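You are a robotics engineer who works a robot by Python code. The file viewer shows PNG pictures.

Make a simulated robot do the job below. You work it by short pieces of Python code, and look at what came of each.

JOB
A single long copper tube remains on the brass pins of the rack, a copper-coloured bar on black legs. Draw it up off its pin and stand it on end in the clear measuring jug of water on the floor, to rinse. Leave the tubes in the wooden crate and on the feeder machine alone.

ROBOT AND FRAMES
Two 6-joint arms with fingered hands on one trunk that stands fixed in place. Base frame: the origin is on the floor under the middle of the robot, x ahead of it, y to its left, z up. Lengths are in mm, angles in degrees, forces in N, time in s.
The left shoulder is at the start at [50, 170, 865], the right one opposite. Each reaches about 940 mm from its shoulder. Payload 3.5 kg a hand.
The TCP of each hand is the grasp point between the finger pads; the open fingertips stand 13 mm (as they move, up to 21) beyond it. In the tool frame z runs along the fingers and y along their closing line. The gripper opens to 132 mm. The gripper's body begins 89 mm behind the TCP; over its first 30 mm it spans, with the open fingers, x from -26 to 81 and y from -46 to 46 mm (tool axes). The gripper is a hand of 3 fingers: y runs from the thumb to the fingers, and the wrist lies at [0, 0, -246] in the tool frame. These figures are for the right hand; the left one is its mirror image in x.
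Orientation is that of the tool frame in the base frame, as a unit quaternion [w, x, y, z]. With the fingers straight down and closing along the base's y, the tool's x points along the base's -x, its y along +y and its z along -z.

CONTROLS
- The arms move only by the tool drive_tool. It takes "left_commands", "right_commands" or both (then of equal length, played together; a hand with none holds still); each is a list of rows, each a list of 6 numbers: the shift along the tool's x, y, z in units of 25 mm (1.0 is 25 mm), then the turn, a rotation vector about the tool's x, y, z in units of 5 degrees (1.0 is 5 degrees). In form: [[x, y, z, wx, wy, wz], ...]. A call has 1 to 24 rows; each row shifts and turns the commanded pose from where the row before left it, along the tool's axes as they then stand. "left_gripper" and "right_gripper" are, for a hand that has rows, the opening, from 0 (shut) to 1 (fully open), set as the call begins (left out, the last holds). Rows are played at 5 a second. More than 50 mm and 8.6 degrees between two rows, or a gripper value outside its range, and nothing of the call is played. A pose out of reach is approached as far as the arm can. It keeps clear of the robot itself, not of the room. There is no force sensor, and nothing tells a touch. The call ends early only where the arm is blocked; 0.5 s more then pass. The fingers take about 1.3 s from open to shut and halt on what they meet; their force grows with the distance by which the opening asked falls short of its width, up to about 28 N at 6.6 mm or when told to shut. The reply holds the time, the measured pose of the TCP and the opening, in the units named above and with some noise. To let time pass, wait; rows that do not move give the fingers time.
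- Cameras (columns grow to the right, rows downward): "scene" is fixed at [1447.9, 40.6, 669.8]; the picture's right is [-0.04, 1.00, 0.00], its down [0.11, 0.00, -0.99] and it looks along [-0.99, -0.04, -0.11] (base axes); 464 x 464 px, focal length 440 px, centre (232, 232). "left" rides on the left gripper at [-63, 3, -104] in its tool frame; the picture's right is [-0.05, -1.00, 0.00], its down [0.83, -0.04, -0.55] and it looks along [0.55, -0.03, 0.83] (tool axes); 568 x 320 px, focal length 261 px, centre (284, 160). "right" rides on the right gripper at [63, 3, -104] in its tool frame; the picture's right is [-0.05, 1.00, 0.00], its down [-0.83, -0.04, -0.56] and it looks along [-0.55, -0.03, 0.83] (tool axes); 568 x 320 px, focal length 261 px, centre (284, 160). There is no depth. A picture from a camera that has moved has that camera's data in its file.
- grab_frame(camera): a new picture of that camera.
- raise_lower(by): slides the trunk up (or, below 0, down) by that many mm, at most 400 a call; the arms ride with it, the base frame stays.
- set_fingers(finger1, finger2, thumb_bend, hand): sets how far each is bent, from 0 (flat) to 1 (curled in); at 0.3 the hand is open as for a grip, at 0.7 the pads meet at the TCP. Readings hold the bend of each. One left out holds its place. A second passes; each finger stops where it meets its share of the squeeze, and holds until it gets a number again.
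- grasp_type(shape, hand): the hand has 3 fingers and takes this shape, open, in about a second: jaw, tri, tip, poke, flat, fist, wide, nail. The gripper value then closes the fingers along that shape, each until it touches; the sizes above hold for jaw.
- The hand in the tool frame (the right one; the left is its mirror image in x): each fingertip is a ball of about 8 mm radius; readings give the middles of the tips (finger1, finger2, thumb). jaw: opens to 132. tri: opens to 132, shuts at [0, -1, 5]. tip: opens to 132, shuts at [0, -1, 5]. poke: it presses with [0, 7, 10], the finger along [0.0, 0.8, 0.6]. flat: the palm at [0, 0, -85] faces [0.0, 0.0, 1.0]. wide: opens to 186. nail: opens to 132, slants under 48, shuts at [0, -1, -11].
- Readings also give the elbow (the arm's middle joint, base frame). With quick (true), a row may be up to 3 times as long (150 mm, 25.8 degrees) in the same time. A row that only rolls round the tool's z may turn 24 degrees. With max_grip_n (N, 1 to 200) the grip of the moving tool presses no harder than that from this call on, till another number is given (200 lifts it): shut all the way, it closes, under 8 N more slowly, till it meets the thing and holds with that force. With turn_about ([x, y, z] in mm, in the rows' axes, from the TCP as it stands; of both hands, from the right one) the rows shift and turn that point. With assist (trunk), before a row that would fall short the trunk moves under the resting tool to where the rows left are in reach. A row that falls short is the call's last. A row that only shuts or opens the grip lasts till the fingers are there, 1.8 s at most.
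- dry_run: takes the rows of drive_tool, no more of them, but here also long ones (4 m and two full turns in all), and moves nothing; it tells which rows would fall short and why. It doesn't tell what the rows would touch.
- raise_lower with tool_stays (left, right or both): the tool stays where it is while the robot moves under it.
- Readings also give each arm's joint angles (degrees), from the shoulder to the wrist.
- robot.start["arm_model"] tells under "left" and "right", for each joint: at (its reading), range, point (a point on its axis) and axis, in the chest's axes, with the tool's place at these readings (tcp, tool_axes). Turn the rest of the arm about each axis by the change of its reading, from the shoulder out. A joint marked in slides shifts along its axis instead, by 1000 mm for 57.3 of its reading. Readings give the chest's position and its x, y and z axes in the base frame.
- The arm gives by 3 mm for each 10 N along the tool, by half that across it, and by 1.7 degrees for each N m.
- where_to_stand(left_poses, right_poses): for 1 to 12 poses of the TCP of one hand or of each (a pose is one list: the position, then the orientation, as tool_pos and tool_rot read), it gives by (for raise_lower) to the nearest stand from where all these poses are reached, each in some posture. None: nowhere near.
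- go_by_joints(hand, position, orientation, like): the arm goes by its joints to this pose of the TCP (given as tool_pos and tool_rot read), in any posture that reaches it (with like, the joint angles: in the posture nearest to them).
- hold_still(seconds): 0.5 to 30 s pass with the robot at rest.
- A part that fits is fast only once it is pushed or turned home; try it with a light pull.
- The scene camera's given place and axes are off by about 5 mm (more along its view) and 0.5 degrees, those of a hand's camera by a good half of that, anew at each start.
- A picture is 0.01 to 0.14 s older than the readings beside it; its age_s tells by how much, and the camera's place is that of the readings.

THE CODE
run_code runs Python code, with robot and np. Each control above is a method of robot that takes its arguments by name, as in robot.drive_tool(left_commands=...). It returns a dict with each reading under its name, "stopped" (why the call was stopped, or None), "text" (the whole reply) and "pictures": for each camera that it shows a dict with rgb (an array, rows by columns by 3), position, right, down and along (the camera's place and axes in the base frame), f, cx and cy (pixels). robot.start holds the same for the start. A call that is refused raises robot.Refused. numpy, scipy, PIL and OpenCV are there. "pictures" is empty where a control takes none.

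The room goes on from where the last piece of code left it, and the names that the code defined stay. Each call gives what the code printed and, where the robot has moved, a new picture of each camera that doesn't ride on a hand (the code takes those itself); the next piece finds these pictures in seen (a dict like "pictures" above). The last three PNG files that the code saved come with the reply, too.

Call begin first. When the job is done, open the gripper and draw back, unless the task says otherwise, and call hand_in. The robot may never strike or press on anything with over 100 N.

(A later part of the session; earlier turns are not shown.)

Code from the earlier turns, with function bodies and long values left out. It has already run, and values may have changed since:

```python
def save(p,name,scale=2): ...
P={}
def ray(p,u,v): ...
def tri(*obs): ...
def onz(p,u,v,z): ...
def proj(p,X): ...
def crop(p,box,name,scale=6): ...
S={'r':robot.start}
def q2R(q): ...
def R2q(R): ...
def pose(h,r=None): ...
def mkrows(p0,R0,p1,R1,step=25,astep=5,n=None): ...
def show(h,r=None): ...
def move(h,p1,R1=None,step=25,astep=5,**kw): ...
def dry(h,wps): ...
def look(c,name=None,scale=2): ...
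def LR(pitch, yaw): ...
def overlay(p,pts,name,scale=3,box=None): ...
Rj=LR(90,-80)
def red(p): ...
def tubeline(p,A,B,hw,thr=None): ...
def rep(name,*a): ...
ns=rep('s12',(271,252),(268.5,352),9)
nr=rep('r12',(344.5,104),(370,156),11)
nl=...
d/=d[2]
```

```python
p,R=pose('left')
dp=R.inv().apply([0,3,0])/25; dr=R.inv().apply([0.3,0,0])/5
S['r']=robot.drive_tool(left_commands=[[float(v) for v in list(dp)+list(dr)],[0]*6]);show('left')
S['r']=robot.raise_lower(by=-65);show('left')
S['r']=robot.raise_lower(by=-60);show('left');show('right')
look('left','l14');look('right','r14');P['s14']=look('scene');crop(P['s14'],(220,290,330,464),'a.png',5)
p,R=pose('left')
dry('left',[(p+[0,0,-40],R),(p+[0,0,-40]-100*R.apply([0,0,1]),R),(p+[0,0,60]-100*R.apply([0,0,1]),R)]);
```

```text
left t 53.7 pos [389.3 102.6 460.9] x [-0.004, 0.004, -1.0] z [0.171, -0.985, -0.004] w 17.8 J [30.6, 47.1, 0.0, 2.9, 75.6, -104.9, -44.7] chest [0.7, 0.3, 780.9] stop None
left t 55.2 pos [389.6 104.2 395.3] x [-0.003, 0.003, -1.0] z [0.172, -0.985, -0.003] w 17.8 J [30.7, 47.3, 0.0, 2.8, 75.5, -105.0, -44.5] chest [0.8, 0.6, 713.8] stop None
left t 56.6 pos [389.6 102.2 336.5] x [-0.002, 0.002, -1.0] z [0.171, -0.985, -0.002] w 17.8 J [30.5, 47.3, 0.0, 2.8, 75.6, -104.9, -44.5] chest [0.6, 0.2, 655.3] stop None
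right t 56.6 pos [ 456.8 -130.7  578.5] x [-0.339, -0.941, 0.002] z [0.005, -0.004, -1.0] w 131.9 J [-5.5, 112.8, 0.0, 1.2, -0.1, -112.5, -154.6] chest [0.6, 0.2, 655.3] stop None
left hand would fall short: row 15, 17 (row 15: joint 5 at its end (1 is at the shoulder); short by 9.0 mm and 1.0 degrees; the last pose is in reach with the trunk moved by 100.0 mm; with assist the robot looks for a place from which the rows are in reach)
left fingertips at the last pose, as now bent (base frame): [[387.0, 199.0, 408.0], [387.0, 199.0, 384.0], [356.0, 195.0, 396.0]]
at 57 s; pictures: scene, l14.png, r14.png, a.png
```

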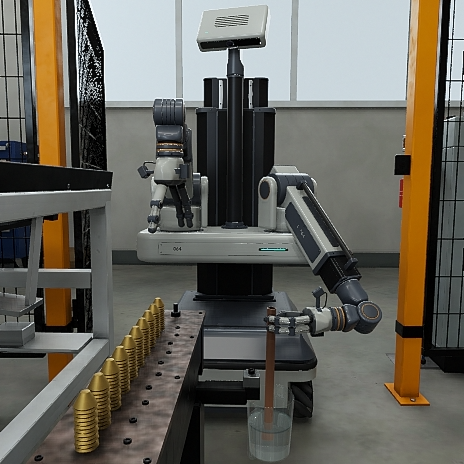

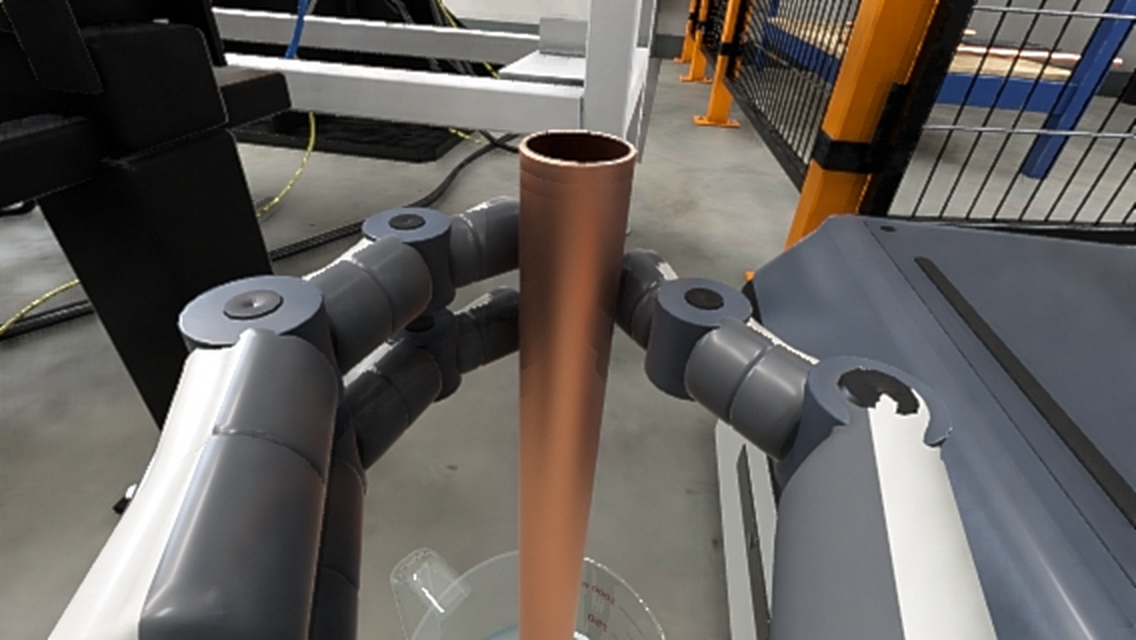

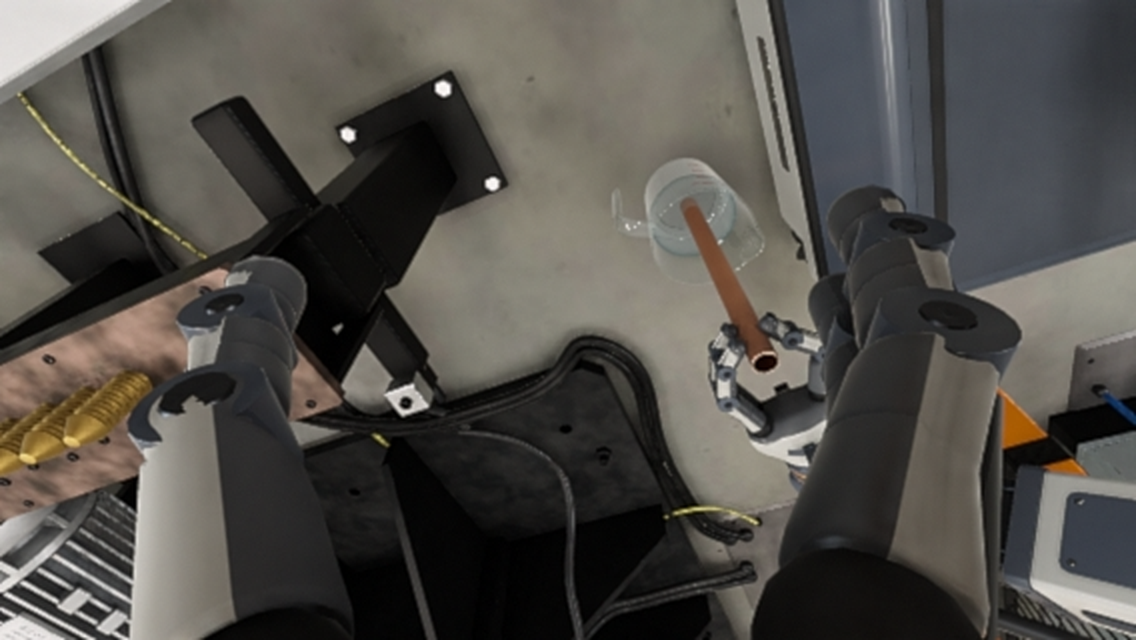

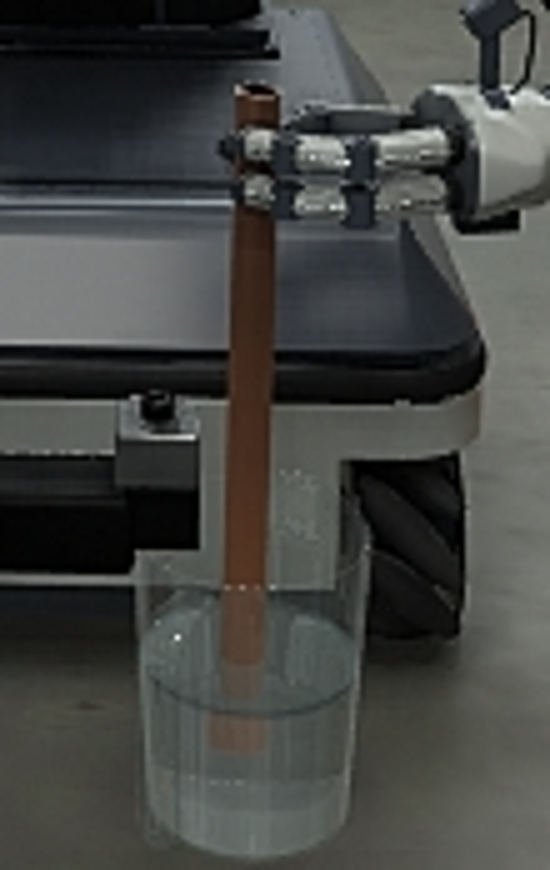

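```python
from scipy.ndimage import shift as nshift
def prof(p): return np.asarray(p['rgb']).astype(float)[:,278:298].mean((1,2))
def lipshift(p,ref):
    a=prof(p);b=prof(ref);best=[]
    for s in np.arange(-10,10,0.05):
        x=np.interp(np.arange(71,92)+s,np.arange(320),a);y=b[71:92]
        best.append((np.corrcoef(x,y)[0,1],s))
    c,s=max(best);return round(s,2),round(c,2)
def down(mm,n=1):
    S['r']=robot.drive_tool(left_commands=[[mm/n/25,0,0,0,0,0]]*n+[[0]*6]*2)
    p=look('left');q,R=pose('left')
    print('z',q[2],'pitch',round(np.degrees(R.apply([0,0,1])[2]),2),'lip',lipshift(p,P['l14']),'w',S['r']['left_grip_width'],S['r']['left_joint angles'],S['r']['stopped'])
    return p
p=down(20,5)
for i in range(3):
    p=down(2)
    if lipshift(p,P['l14'])[0]<-0.6: break
P['l15']=p;save(p,'l15.png');P['s15']=look('scene');crop(P['s15'],(220,290,330,464),'a.png',5)
```

```text
z 315.5 pitch -0.01 lip (np.float64(-0.4), np.float64(1.0)) w 17.8 [30.6, 45.4, 0.0, 3.6, 75.1, -104.5, -46.4] None
z 312.3 pitch 0.0 lip (np.float64(-0.05), np.float64(1.0)) w 17.8 [30.4, 45.2, 0.0, 3.7, 75.2, -104.3, -46.6] None
z 311.9 pitch -0.12 lip (np.float64(-0.1), np.float64(1.0)) w 17.8 [30.5, 45.0, 0.0, 3.7, 75.1, -104.3, -46.8] None
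z 308.2 pitch -0.12 lip (np.float64(-0.25), np.float64(1.0)) w 17.8 [30.5, 44.9, 0.0, 3.8, 75.0, -104.3, -46.9] None
at 60 s; pictures: scene, l15.png, a.png
```

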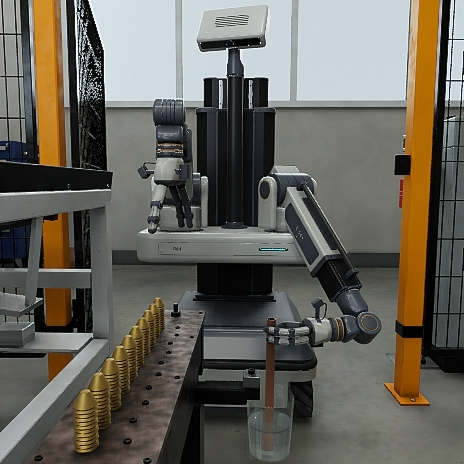

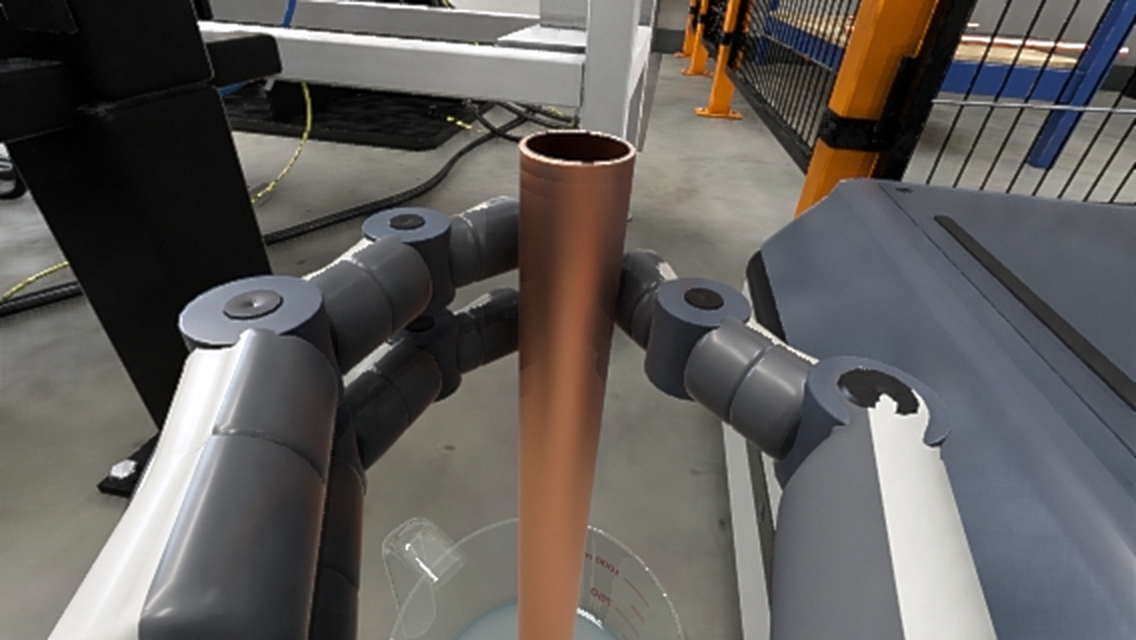

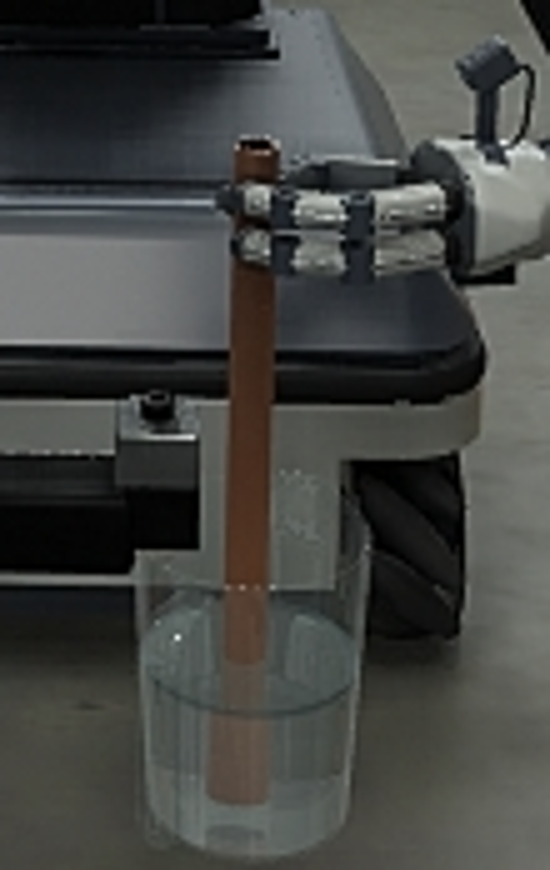

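```python
for i in range(6):
    p=down(1.5)
    if lipshift(p,P['l14'])[0]<-0.7: break
P['l16']=p;save(p,'l16.png');P['s16']=look('scene');crop(P['s16'],(220,290,330,464),'a.png',5)
```

```text
z 307.4 pitch -0.13 lip (np.float64(-0.5), np.float64(1.0)) w 17.8 [30.7, 44.8, 0.0, 3.9, 74.8, -104.4, -47.1] None
z 306.1 pitch -0.19 lip (np.float64(0.0), np.float64(1.0)) w 17.8 [30.7, 44.7, 0.0, 4.0, 74.8, -104.4, -47.2] None
z 303.7 pitch -0.07 lip (np.float64(0.3), np.float64(1.0)) w 17.8 [30.5, 44.5, 0.0, 4.0, 74.9, -104.2, -47.3] None
z 302.3 pitch -0.07 lip (np.float64(-0.3), np.float64(1.0)) w 17.8 [30.7, 44.5, 0.0, 4.1, 74.8, -104.3, -47.4] None
z 302.3 pitch -0.12 lip (np.float64(-0.2), np.float64(1.0)) w 17.8 [30.7, 44.4, 0.0, 4.1, 74.8, -104.3, -47.5] None
z 300.3 pitch -0.2 lip (np.float64(0.1), np.float64(1.0)) w 17.8 [30.5, 44.3, 0.0, 4.2, 74.8, -104.1, -47.6] None
at 64 s; pictures: scene, l16.png, a.png
```

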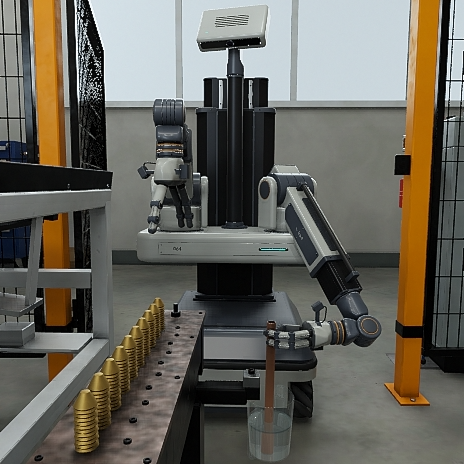

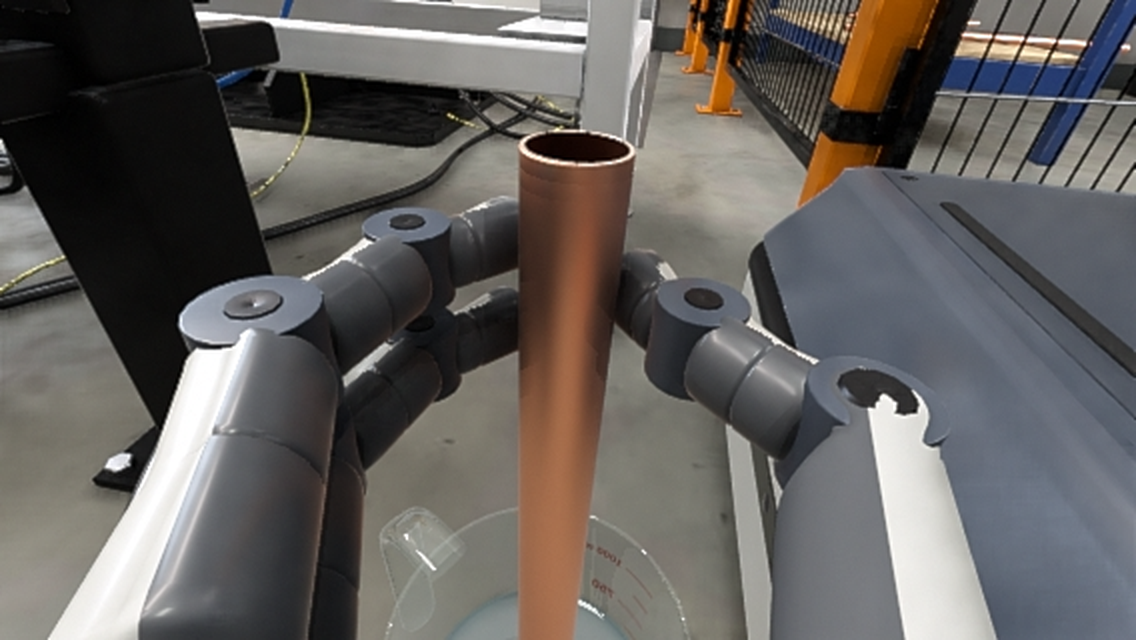

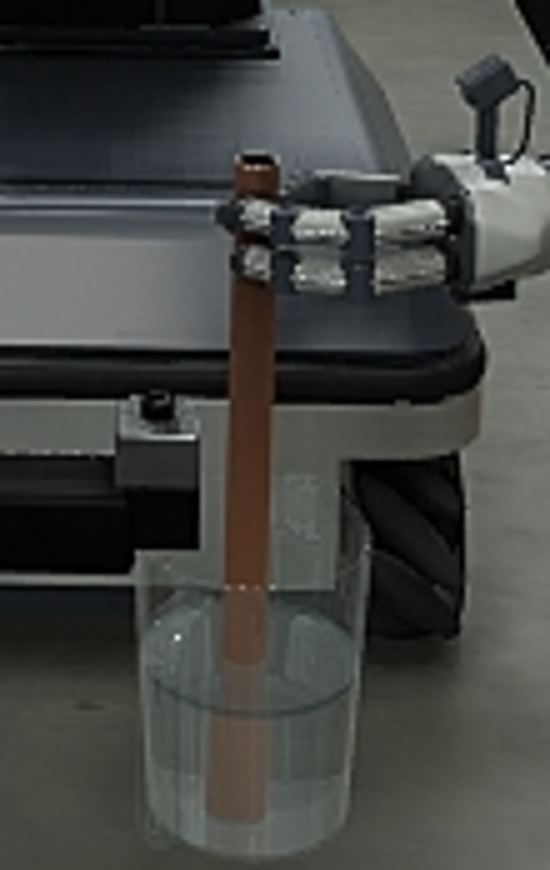

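```python
for i in range(4):
    p=down(1.5)
    if lipshift(p,P['l14'])[0]<-0.7: break
P['l17']=p;save(p,'l17.png');P['s17']=look('scene');crop(P['s17'],(220,290,330,464),'a.png',5)
```

```text
z 300.3 pitch 0.0 lip (np.float64(-1.15), np.float64(1.0)) w 17.8 [30.6, 44.3, 0.0, 4.3, 74.8, -104.2, -47.5] None
at 65 s; pictures: scene, l17.png, a.png
```

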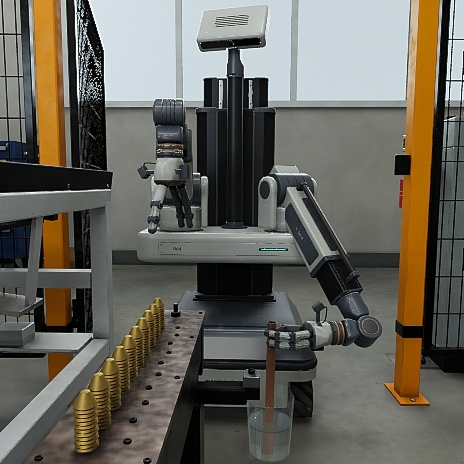

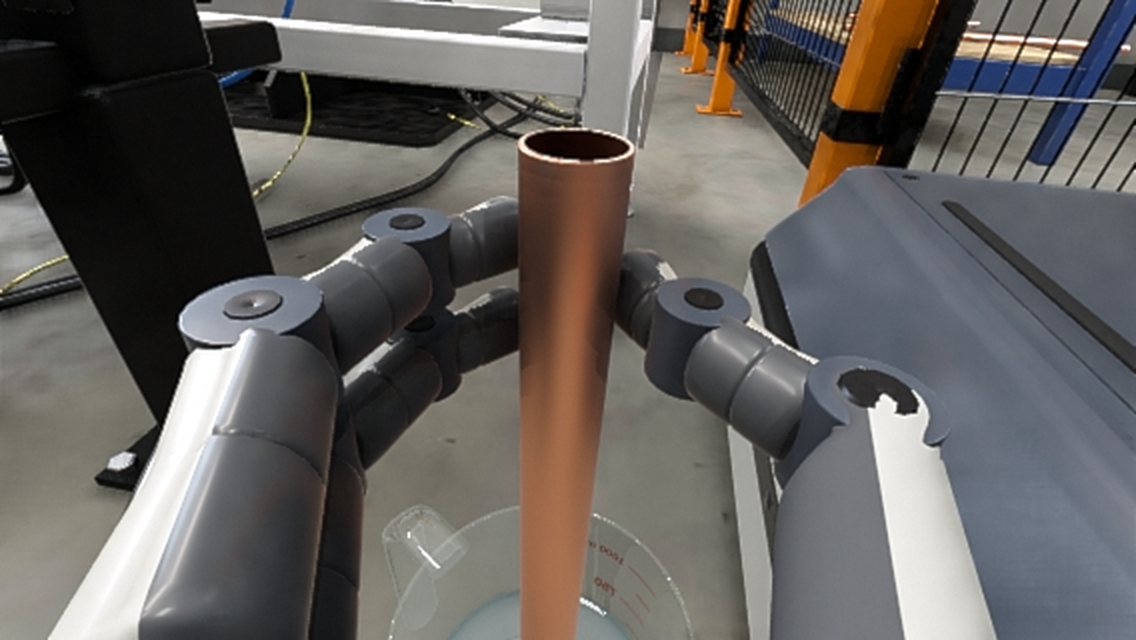

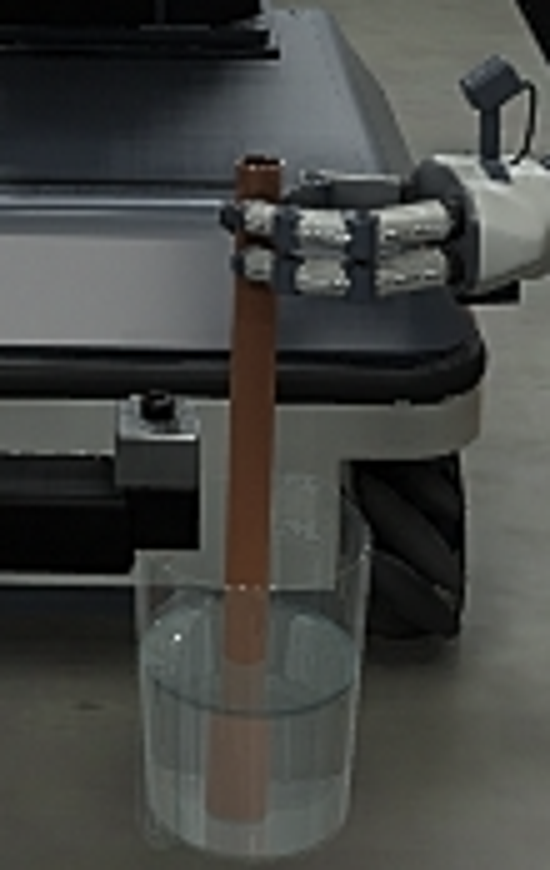

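```python
look('right','r17');show('left')
ns=rep('s17',(270.8,348),(269,405),9)
nr=rep('r17',(347,110),(370,156),11)
nl=rep('l17',(282,190),(274.5,318),28)
d=np.cross(ns,nr);d/=d[2];print('dir',np.degrees(d[:2]).round(2).tolist())
d=np.cross(ns,nl);d/=d[2];print('dir',np.degrees(d[:2]).round(2).tolist())
crop(P['r17'],(295,70,425,215),'a.png',6)
crop(P['s17'],(240,315,300,464),'b.png',7)
```

```text
left t 65.1 pos [391.7 102.  300.3] x [0.0, 0.0, -1.0] z [0.171, -0.985, 0.0] w 17.8 J [30.6, 44.3, 0.0, 4.3, 74.8, -104.2, -47.5] chest [0.5, 0.2, 655.3] stop None
s17 n [-0.0591, -0.998, 0.0209] lean 1.2 sd 0.04 52 w 9.1
r17 n [0.9914, 0.1309, -0.003] lean -0.17 sd 0.06 38 w 11.5
l17 n [0.9897, 0.143, -0.003] lean -0.17 sd 0.05 126 w 35.0
dir [0.02, 1.2]
dir [-0.0, 1.2]
at 65 s; pictures: r17.png, a.png, b.png
```

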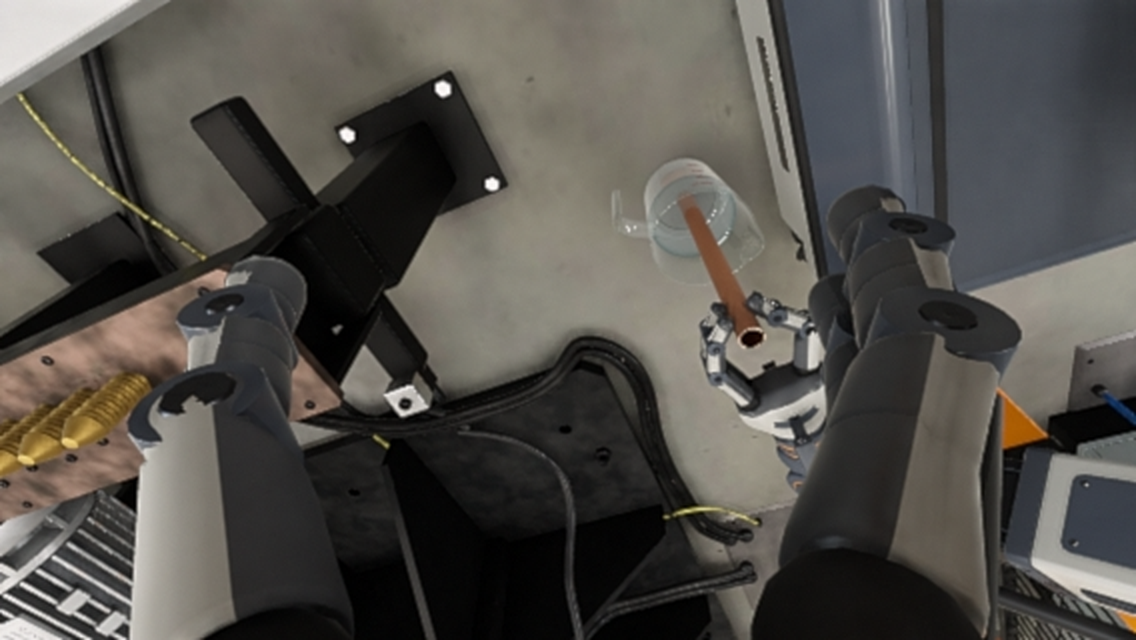

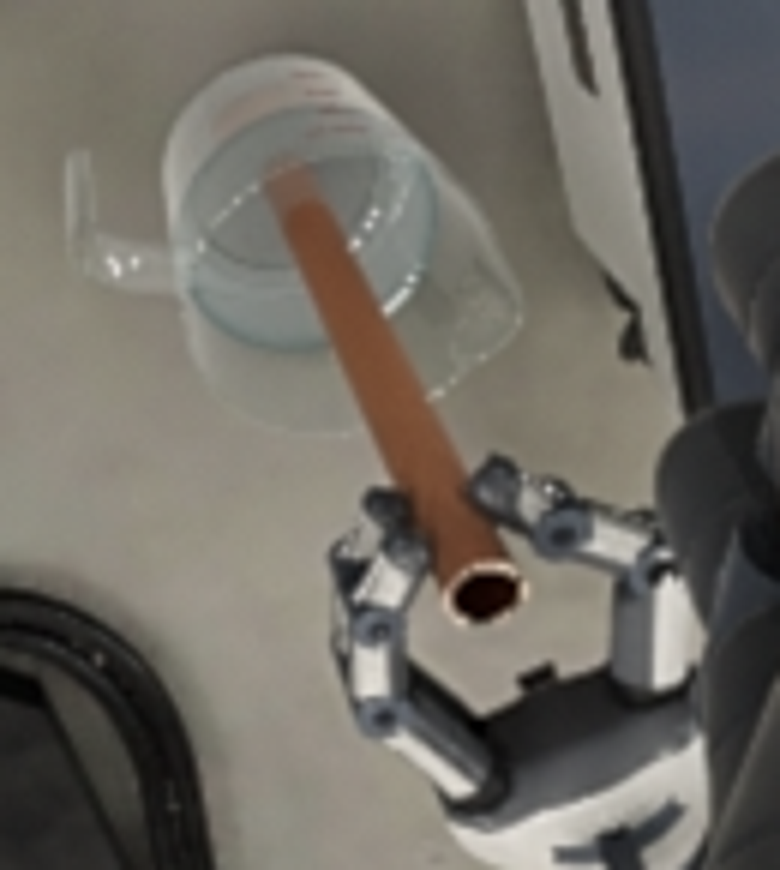

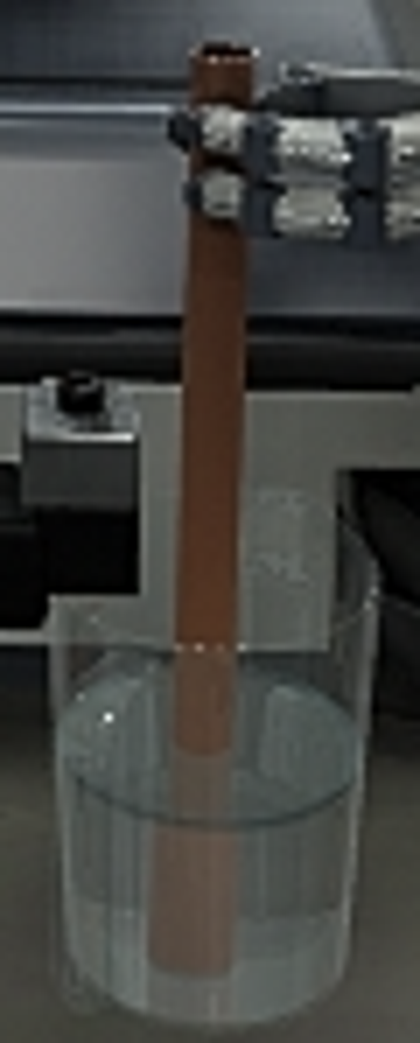

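```python
p,R=pose('left')
dr=R.inv().apply([0.75,0,0])/5/3
S['r']=robot.drive_tool(left_commands=[[0,0,0]+[float(v) for v in dr]]*3+[[0]*6]*2,turn_about=[298,0,0]);show('left')
P['s18']=look('scene');look('left','l18')
ns=rep('s18',(270,348),(268.6,405),9);nl=rep('l18',(282,190),(274.5,318),28);print(lipshift(P['l18'],P['l14']))
crop(P['s18'],(240,315,300,464),'b.png',7)
```

```text
left t 66.2 pos [391.8  99.6 299.7] x [-0.003, 0.014, -1.0] z [0.171, -0.985, -0.014] w 17.8 J [30.1, 44.5, 0.0, 4.1, 74.7, -103.3, -47.5] chest [0.5, 0.2, 655.3] stop None
s18 n [-0.0528, -0.9985, 0.0108] lean 0.62 sd 0.05 53 w 9.2
l18 n [0.9896, 0.1438, -0.0053] lean -0.31 sd 0.05 125 w 34.9
(np.float64(-1.5), np.float64(1.0))
at 66 s; pictures: scene, l18.png, b.png
```

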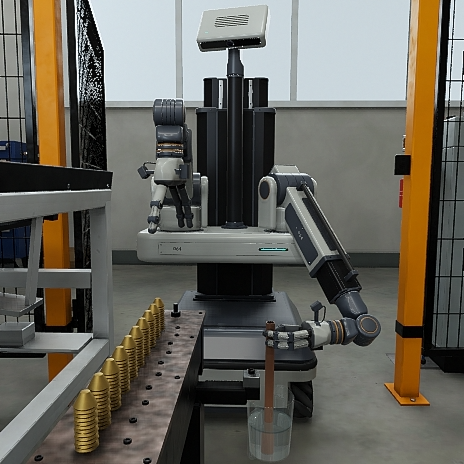

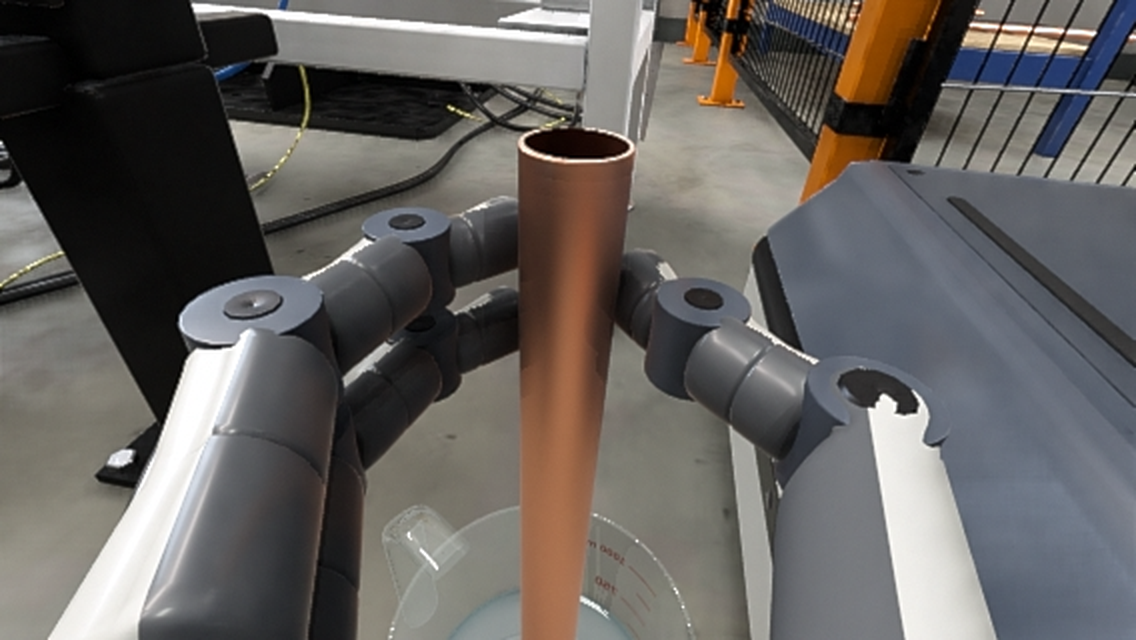

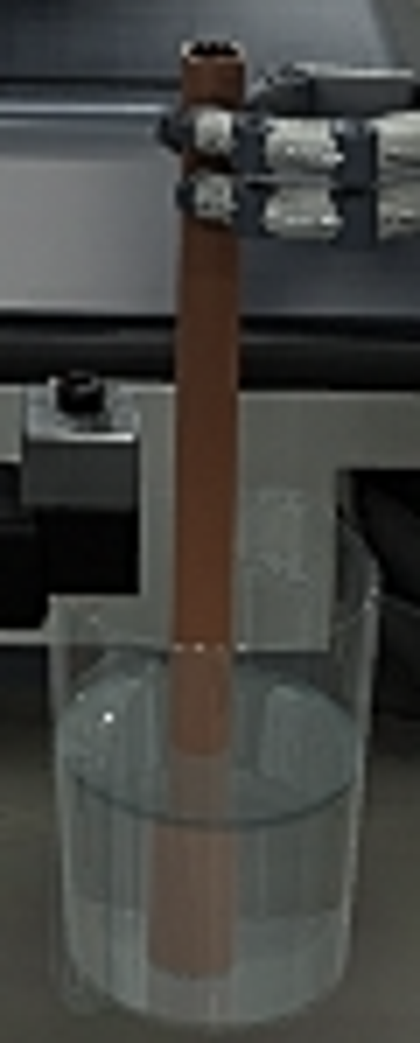

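```python
S['r']=robot.drive_tool(left_commands=[[0]*6]*3,max_grip_n=5);show('left');print(S['r']['left_fingertips'])
S['r']=robot.drive_tool(left_commands=[[0]*6]*4,left_gripper=28/132);show('left');print(S['r']['left_fingertips'])
S['r']=robot.hold_still(seconds=2)
P['s19']=look('scene');look('left','l19')
ns=rep('s19',(270,348),(268.6,405),9);nl=rep('l19',(282,190),(274.5,318),28)
crop(P['s19'],(240,315,300,464),'b.png',7)
```

```text
left t 67.3 pos [391.8  99.6 299.5] x [-0.004, 0.018, -1.0] z [0.175, -0.984, -0.018] w 16.9 J [30.1, 44.5, 0.0, 4.1, 74.6, -103.3, -47.5] chest [0.5, 0.2, 655.3] stop None
[[-12.4, 15.0, 5.1], [12.5, 14.8, 4.1], [0.1, -18.6, 4.7]]
left t 69.1 pos [388.5  98.9 298.5] x [-0.004, 0.017, -1.0] z [0.17, -0.985, -0.017] w 27.6 J [30.0, 44.3, 0.0, 4.1, 74.6, -103.2, -47.6] chest [0.6, 0.2, 655.3] stop None
[[-12.2, 21.9, 4.1], [11.7, 22.5, 4.7], [-0.2, -23.4, 4.7]]
s19 n [-0.0495, -0.9988, 0.0059] lean 0.34 sd 0.04 53 w 9.1
l19 n [0.9911, 0.1331, 0.0015] lean 0.08 sd 0.06 123 w 34.8
at 71 s; pictures: scene, l19.png, b.png
```

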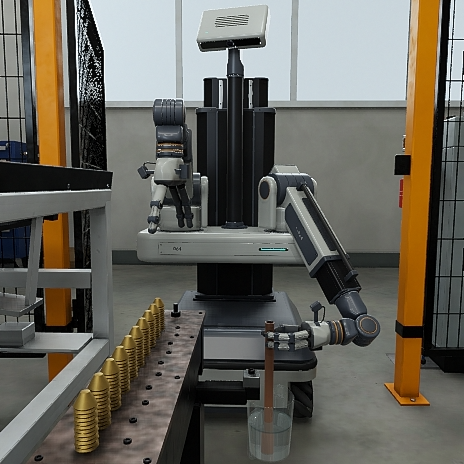

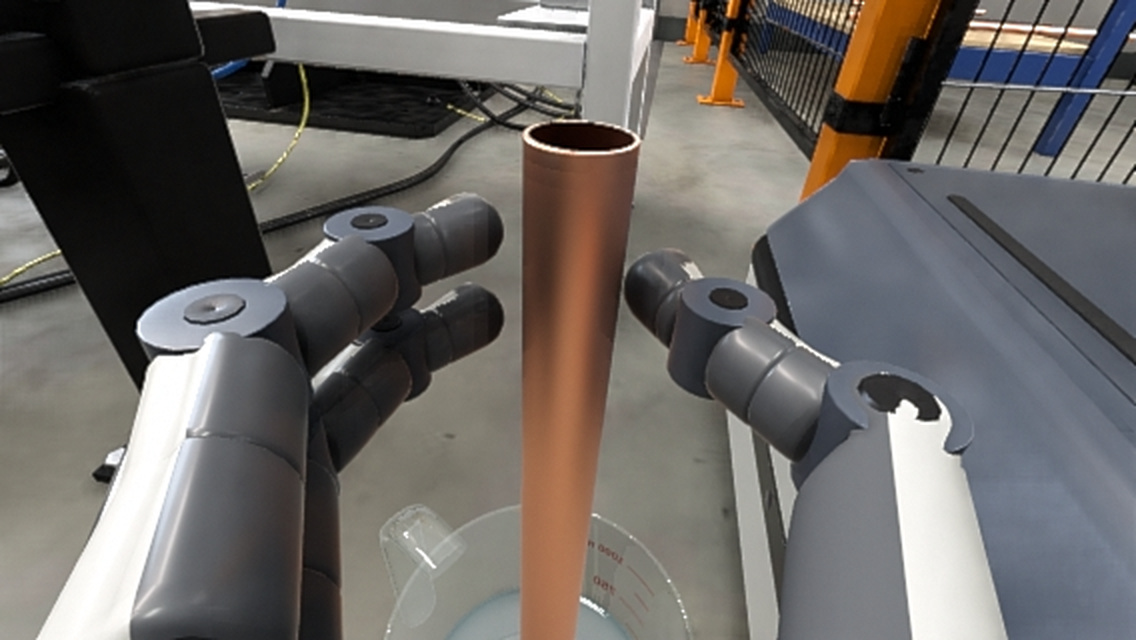

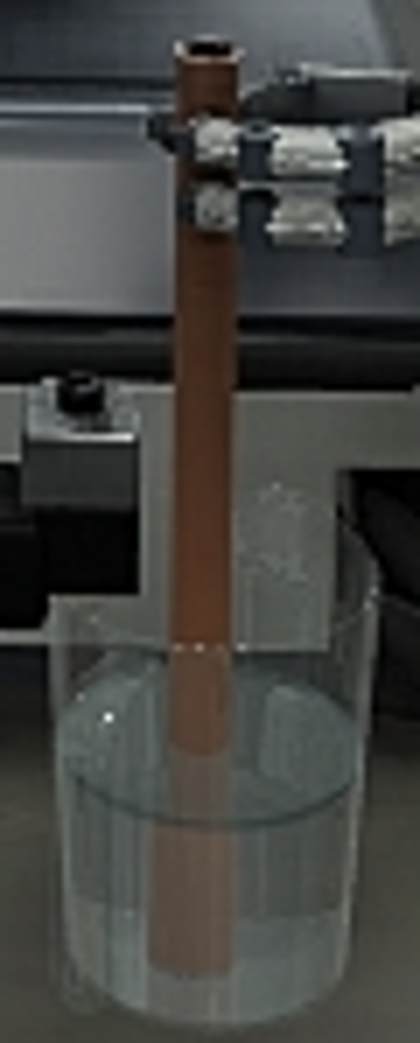

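```python
S['r']=robot.drive_tool(left_commands=[[0]*6]*2,left_gripper=0.7);show('left')
rows=[[0,0,-10/25,0,0,0]]*6
t=robot.dry_run(left_commands=rows)['text'];print(t)
if 'every row' in t:
    S['r']=robot.drive_tool(left_commands=rows);show('left')
    look('left','l20')
    S['r']=robot.raise_lower(by=210);show('left');show('right')
    S['r']=robot.drive_tool(left_commands=[[0]*6],left_gripper=1.0,max_grip_n=200)
look('right','r20');P['s20']=look('scene');crop(P['s20'],(240,315,300,464),'b.png',7)
```

```text
left t 72.5 pos [388.5  98.9 298.5] x [-0.002, 0.017, -1.0] z [0.172, -0.985, -0.017] w 89.2 J [30.0, 44.3, 0.0, 4.1, 74.6, -103.2, -47.6] chest [0.6, 0.2, 655.3] stop None
every row is in reach
left fingertips at the last pose, as now bent (base frame): [[433.0, 161.0, 312.0], [434.0, 161.0, 288.0], [326.0, 144.0, 299.0]]
left t 74.2 pos [377.  158.6 300.3] x [-0.004, 0.017, -1.0] z [0.174, -0.985, -0.017] w 89.2 J [38.9, 46.3, 0.0, 5.0, 68.4, -109.8, -47.7] chest [0.6, 0.3, 655.3] stop None
left t 77.2 pos [378.8 158.  509.9] x [-0.004, 0.017, -1.0] z [0.17, -0.985, -0.017] w 89.2 J [38.9, 46.2, 0.0, 5.1, 68.3, -109.8, -47.8] chest [-0.8, -0.3, 865.7] stop None
right t 77.2 pos [ 455.7 -130.4  786.5] x [-0.339, -0.941, 0.002] z [0.005, -0.004, -1.0] w 131.9 J [-5.5, 112.6, 0.0, 1.1, -0.1, -112.3, -154.6] chest [-0.8, -0.3, 865.7] stop None
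at 78 s; pictures: scene, l20.png, r20.png, b.png
```

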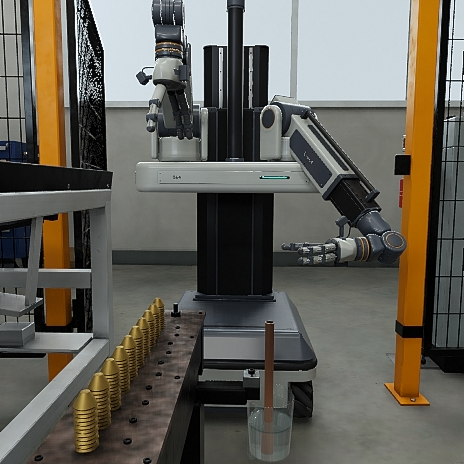

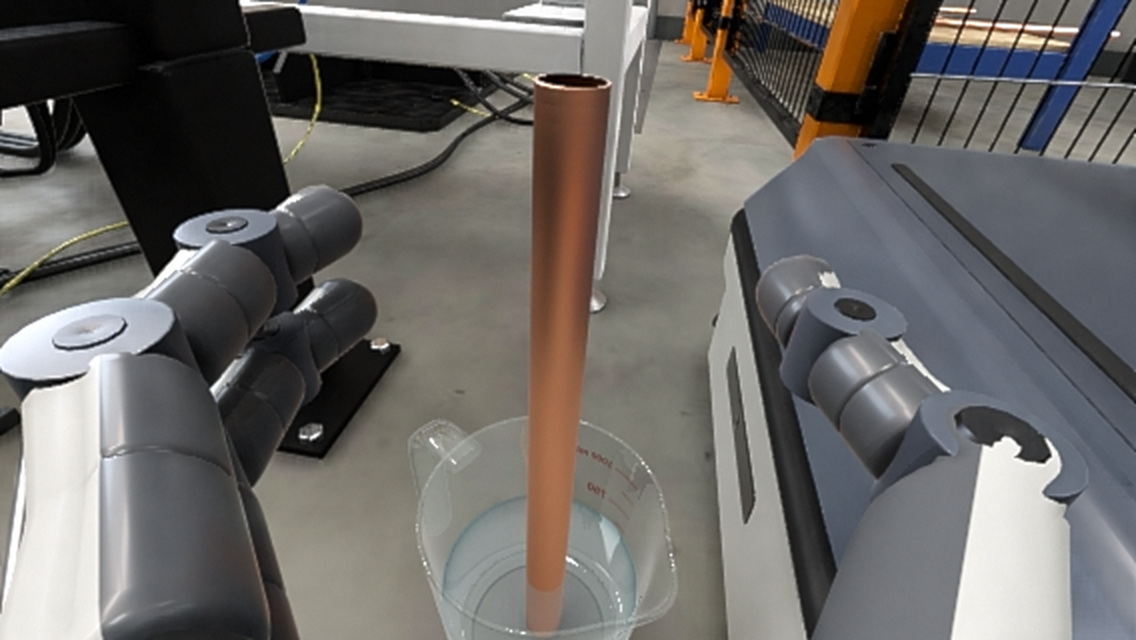

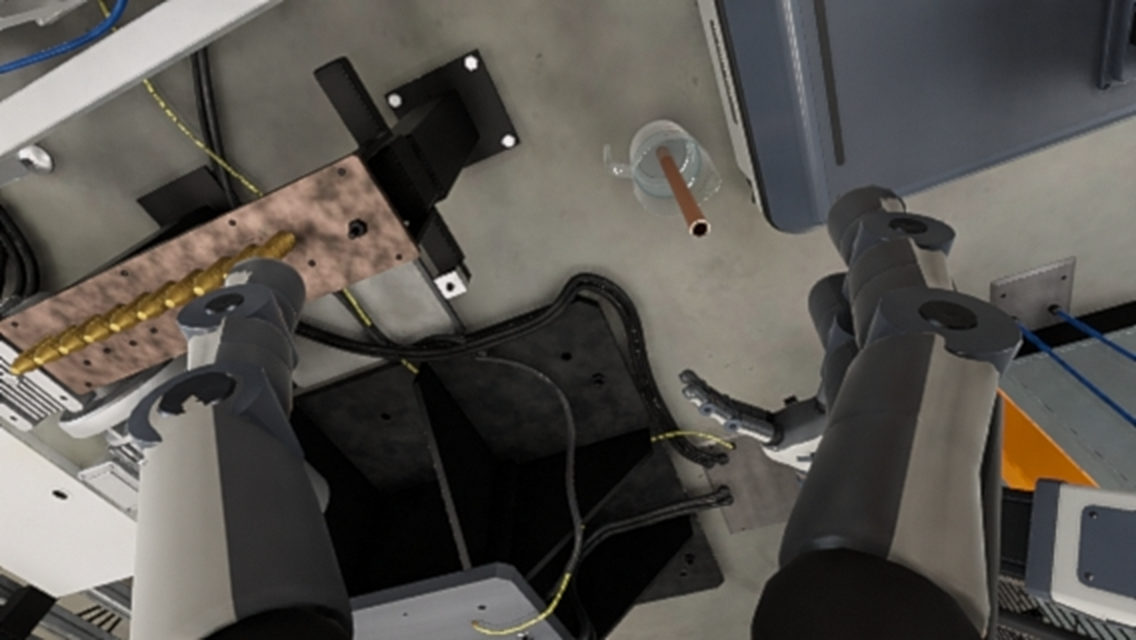

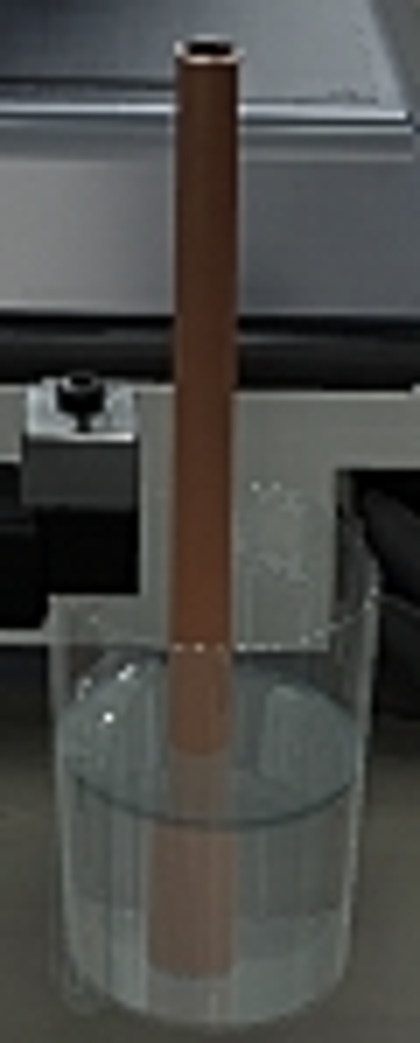

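```python
move('left',[520,170,700],LR(85,-65))
S['r']=robot.hold_still(seconds=10)
look('right','r21');P['s21']=look('scene')
rep('s21',(269.5,330),(268.6,405),9)
crop(P['s21'],(240,315,300,464),'b.png',6)
```

```text
left t 80.7 pos [518.7 169.4 701.1] x [-0.037, 0.082, -0.996] z [0.421, -0.903, -0.09] w 132.1 J [31.3, 71.7, 0.0, 1.7, 83.1, -94.4, -19.0] chest [-0.7, -0.3, 865.7] stop None
s21 n [-0.0493, -0.9988, 0.0056] lean 0.32 sd 0.03 70 w 9.0
at 91 s; pictures: scene, r21.png, b.png
```

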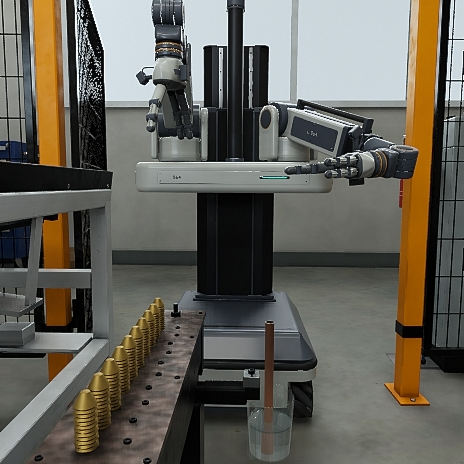

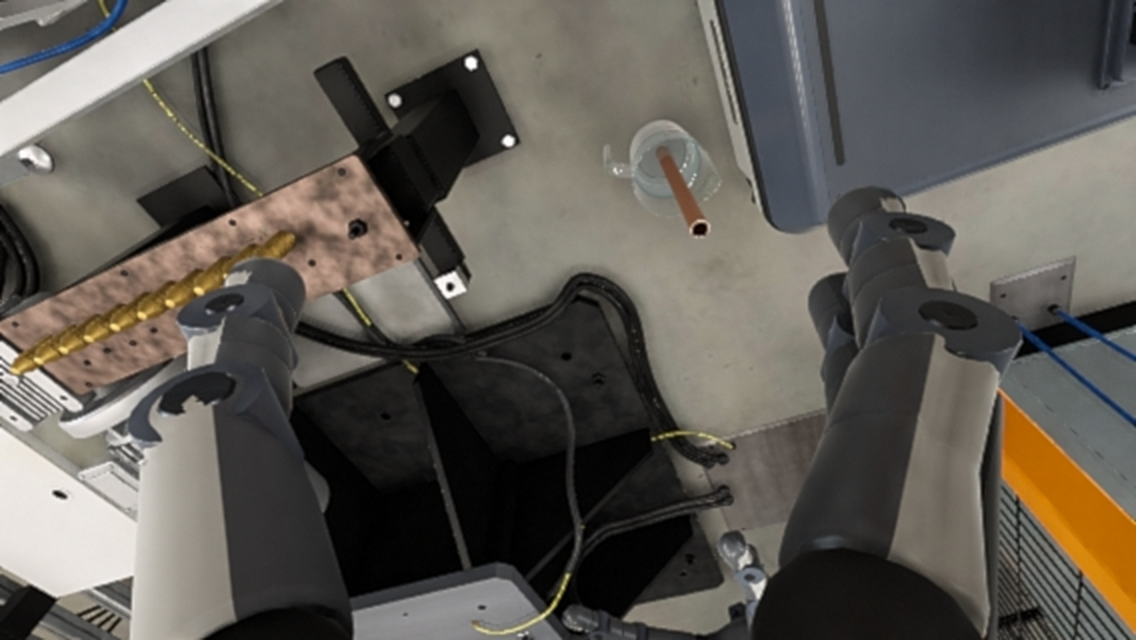

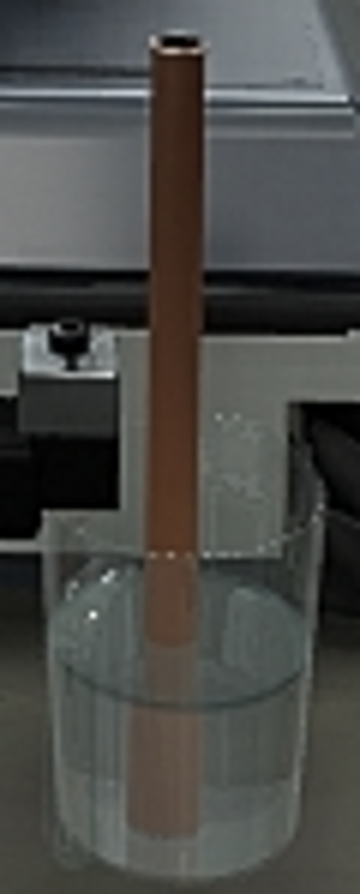

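Request:
hand_in()

```text
Handed in.
```

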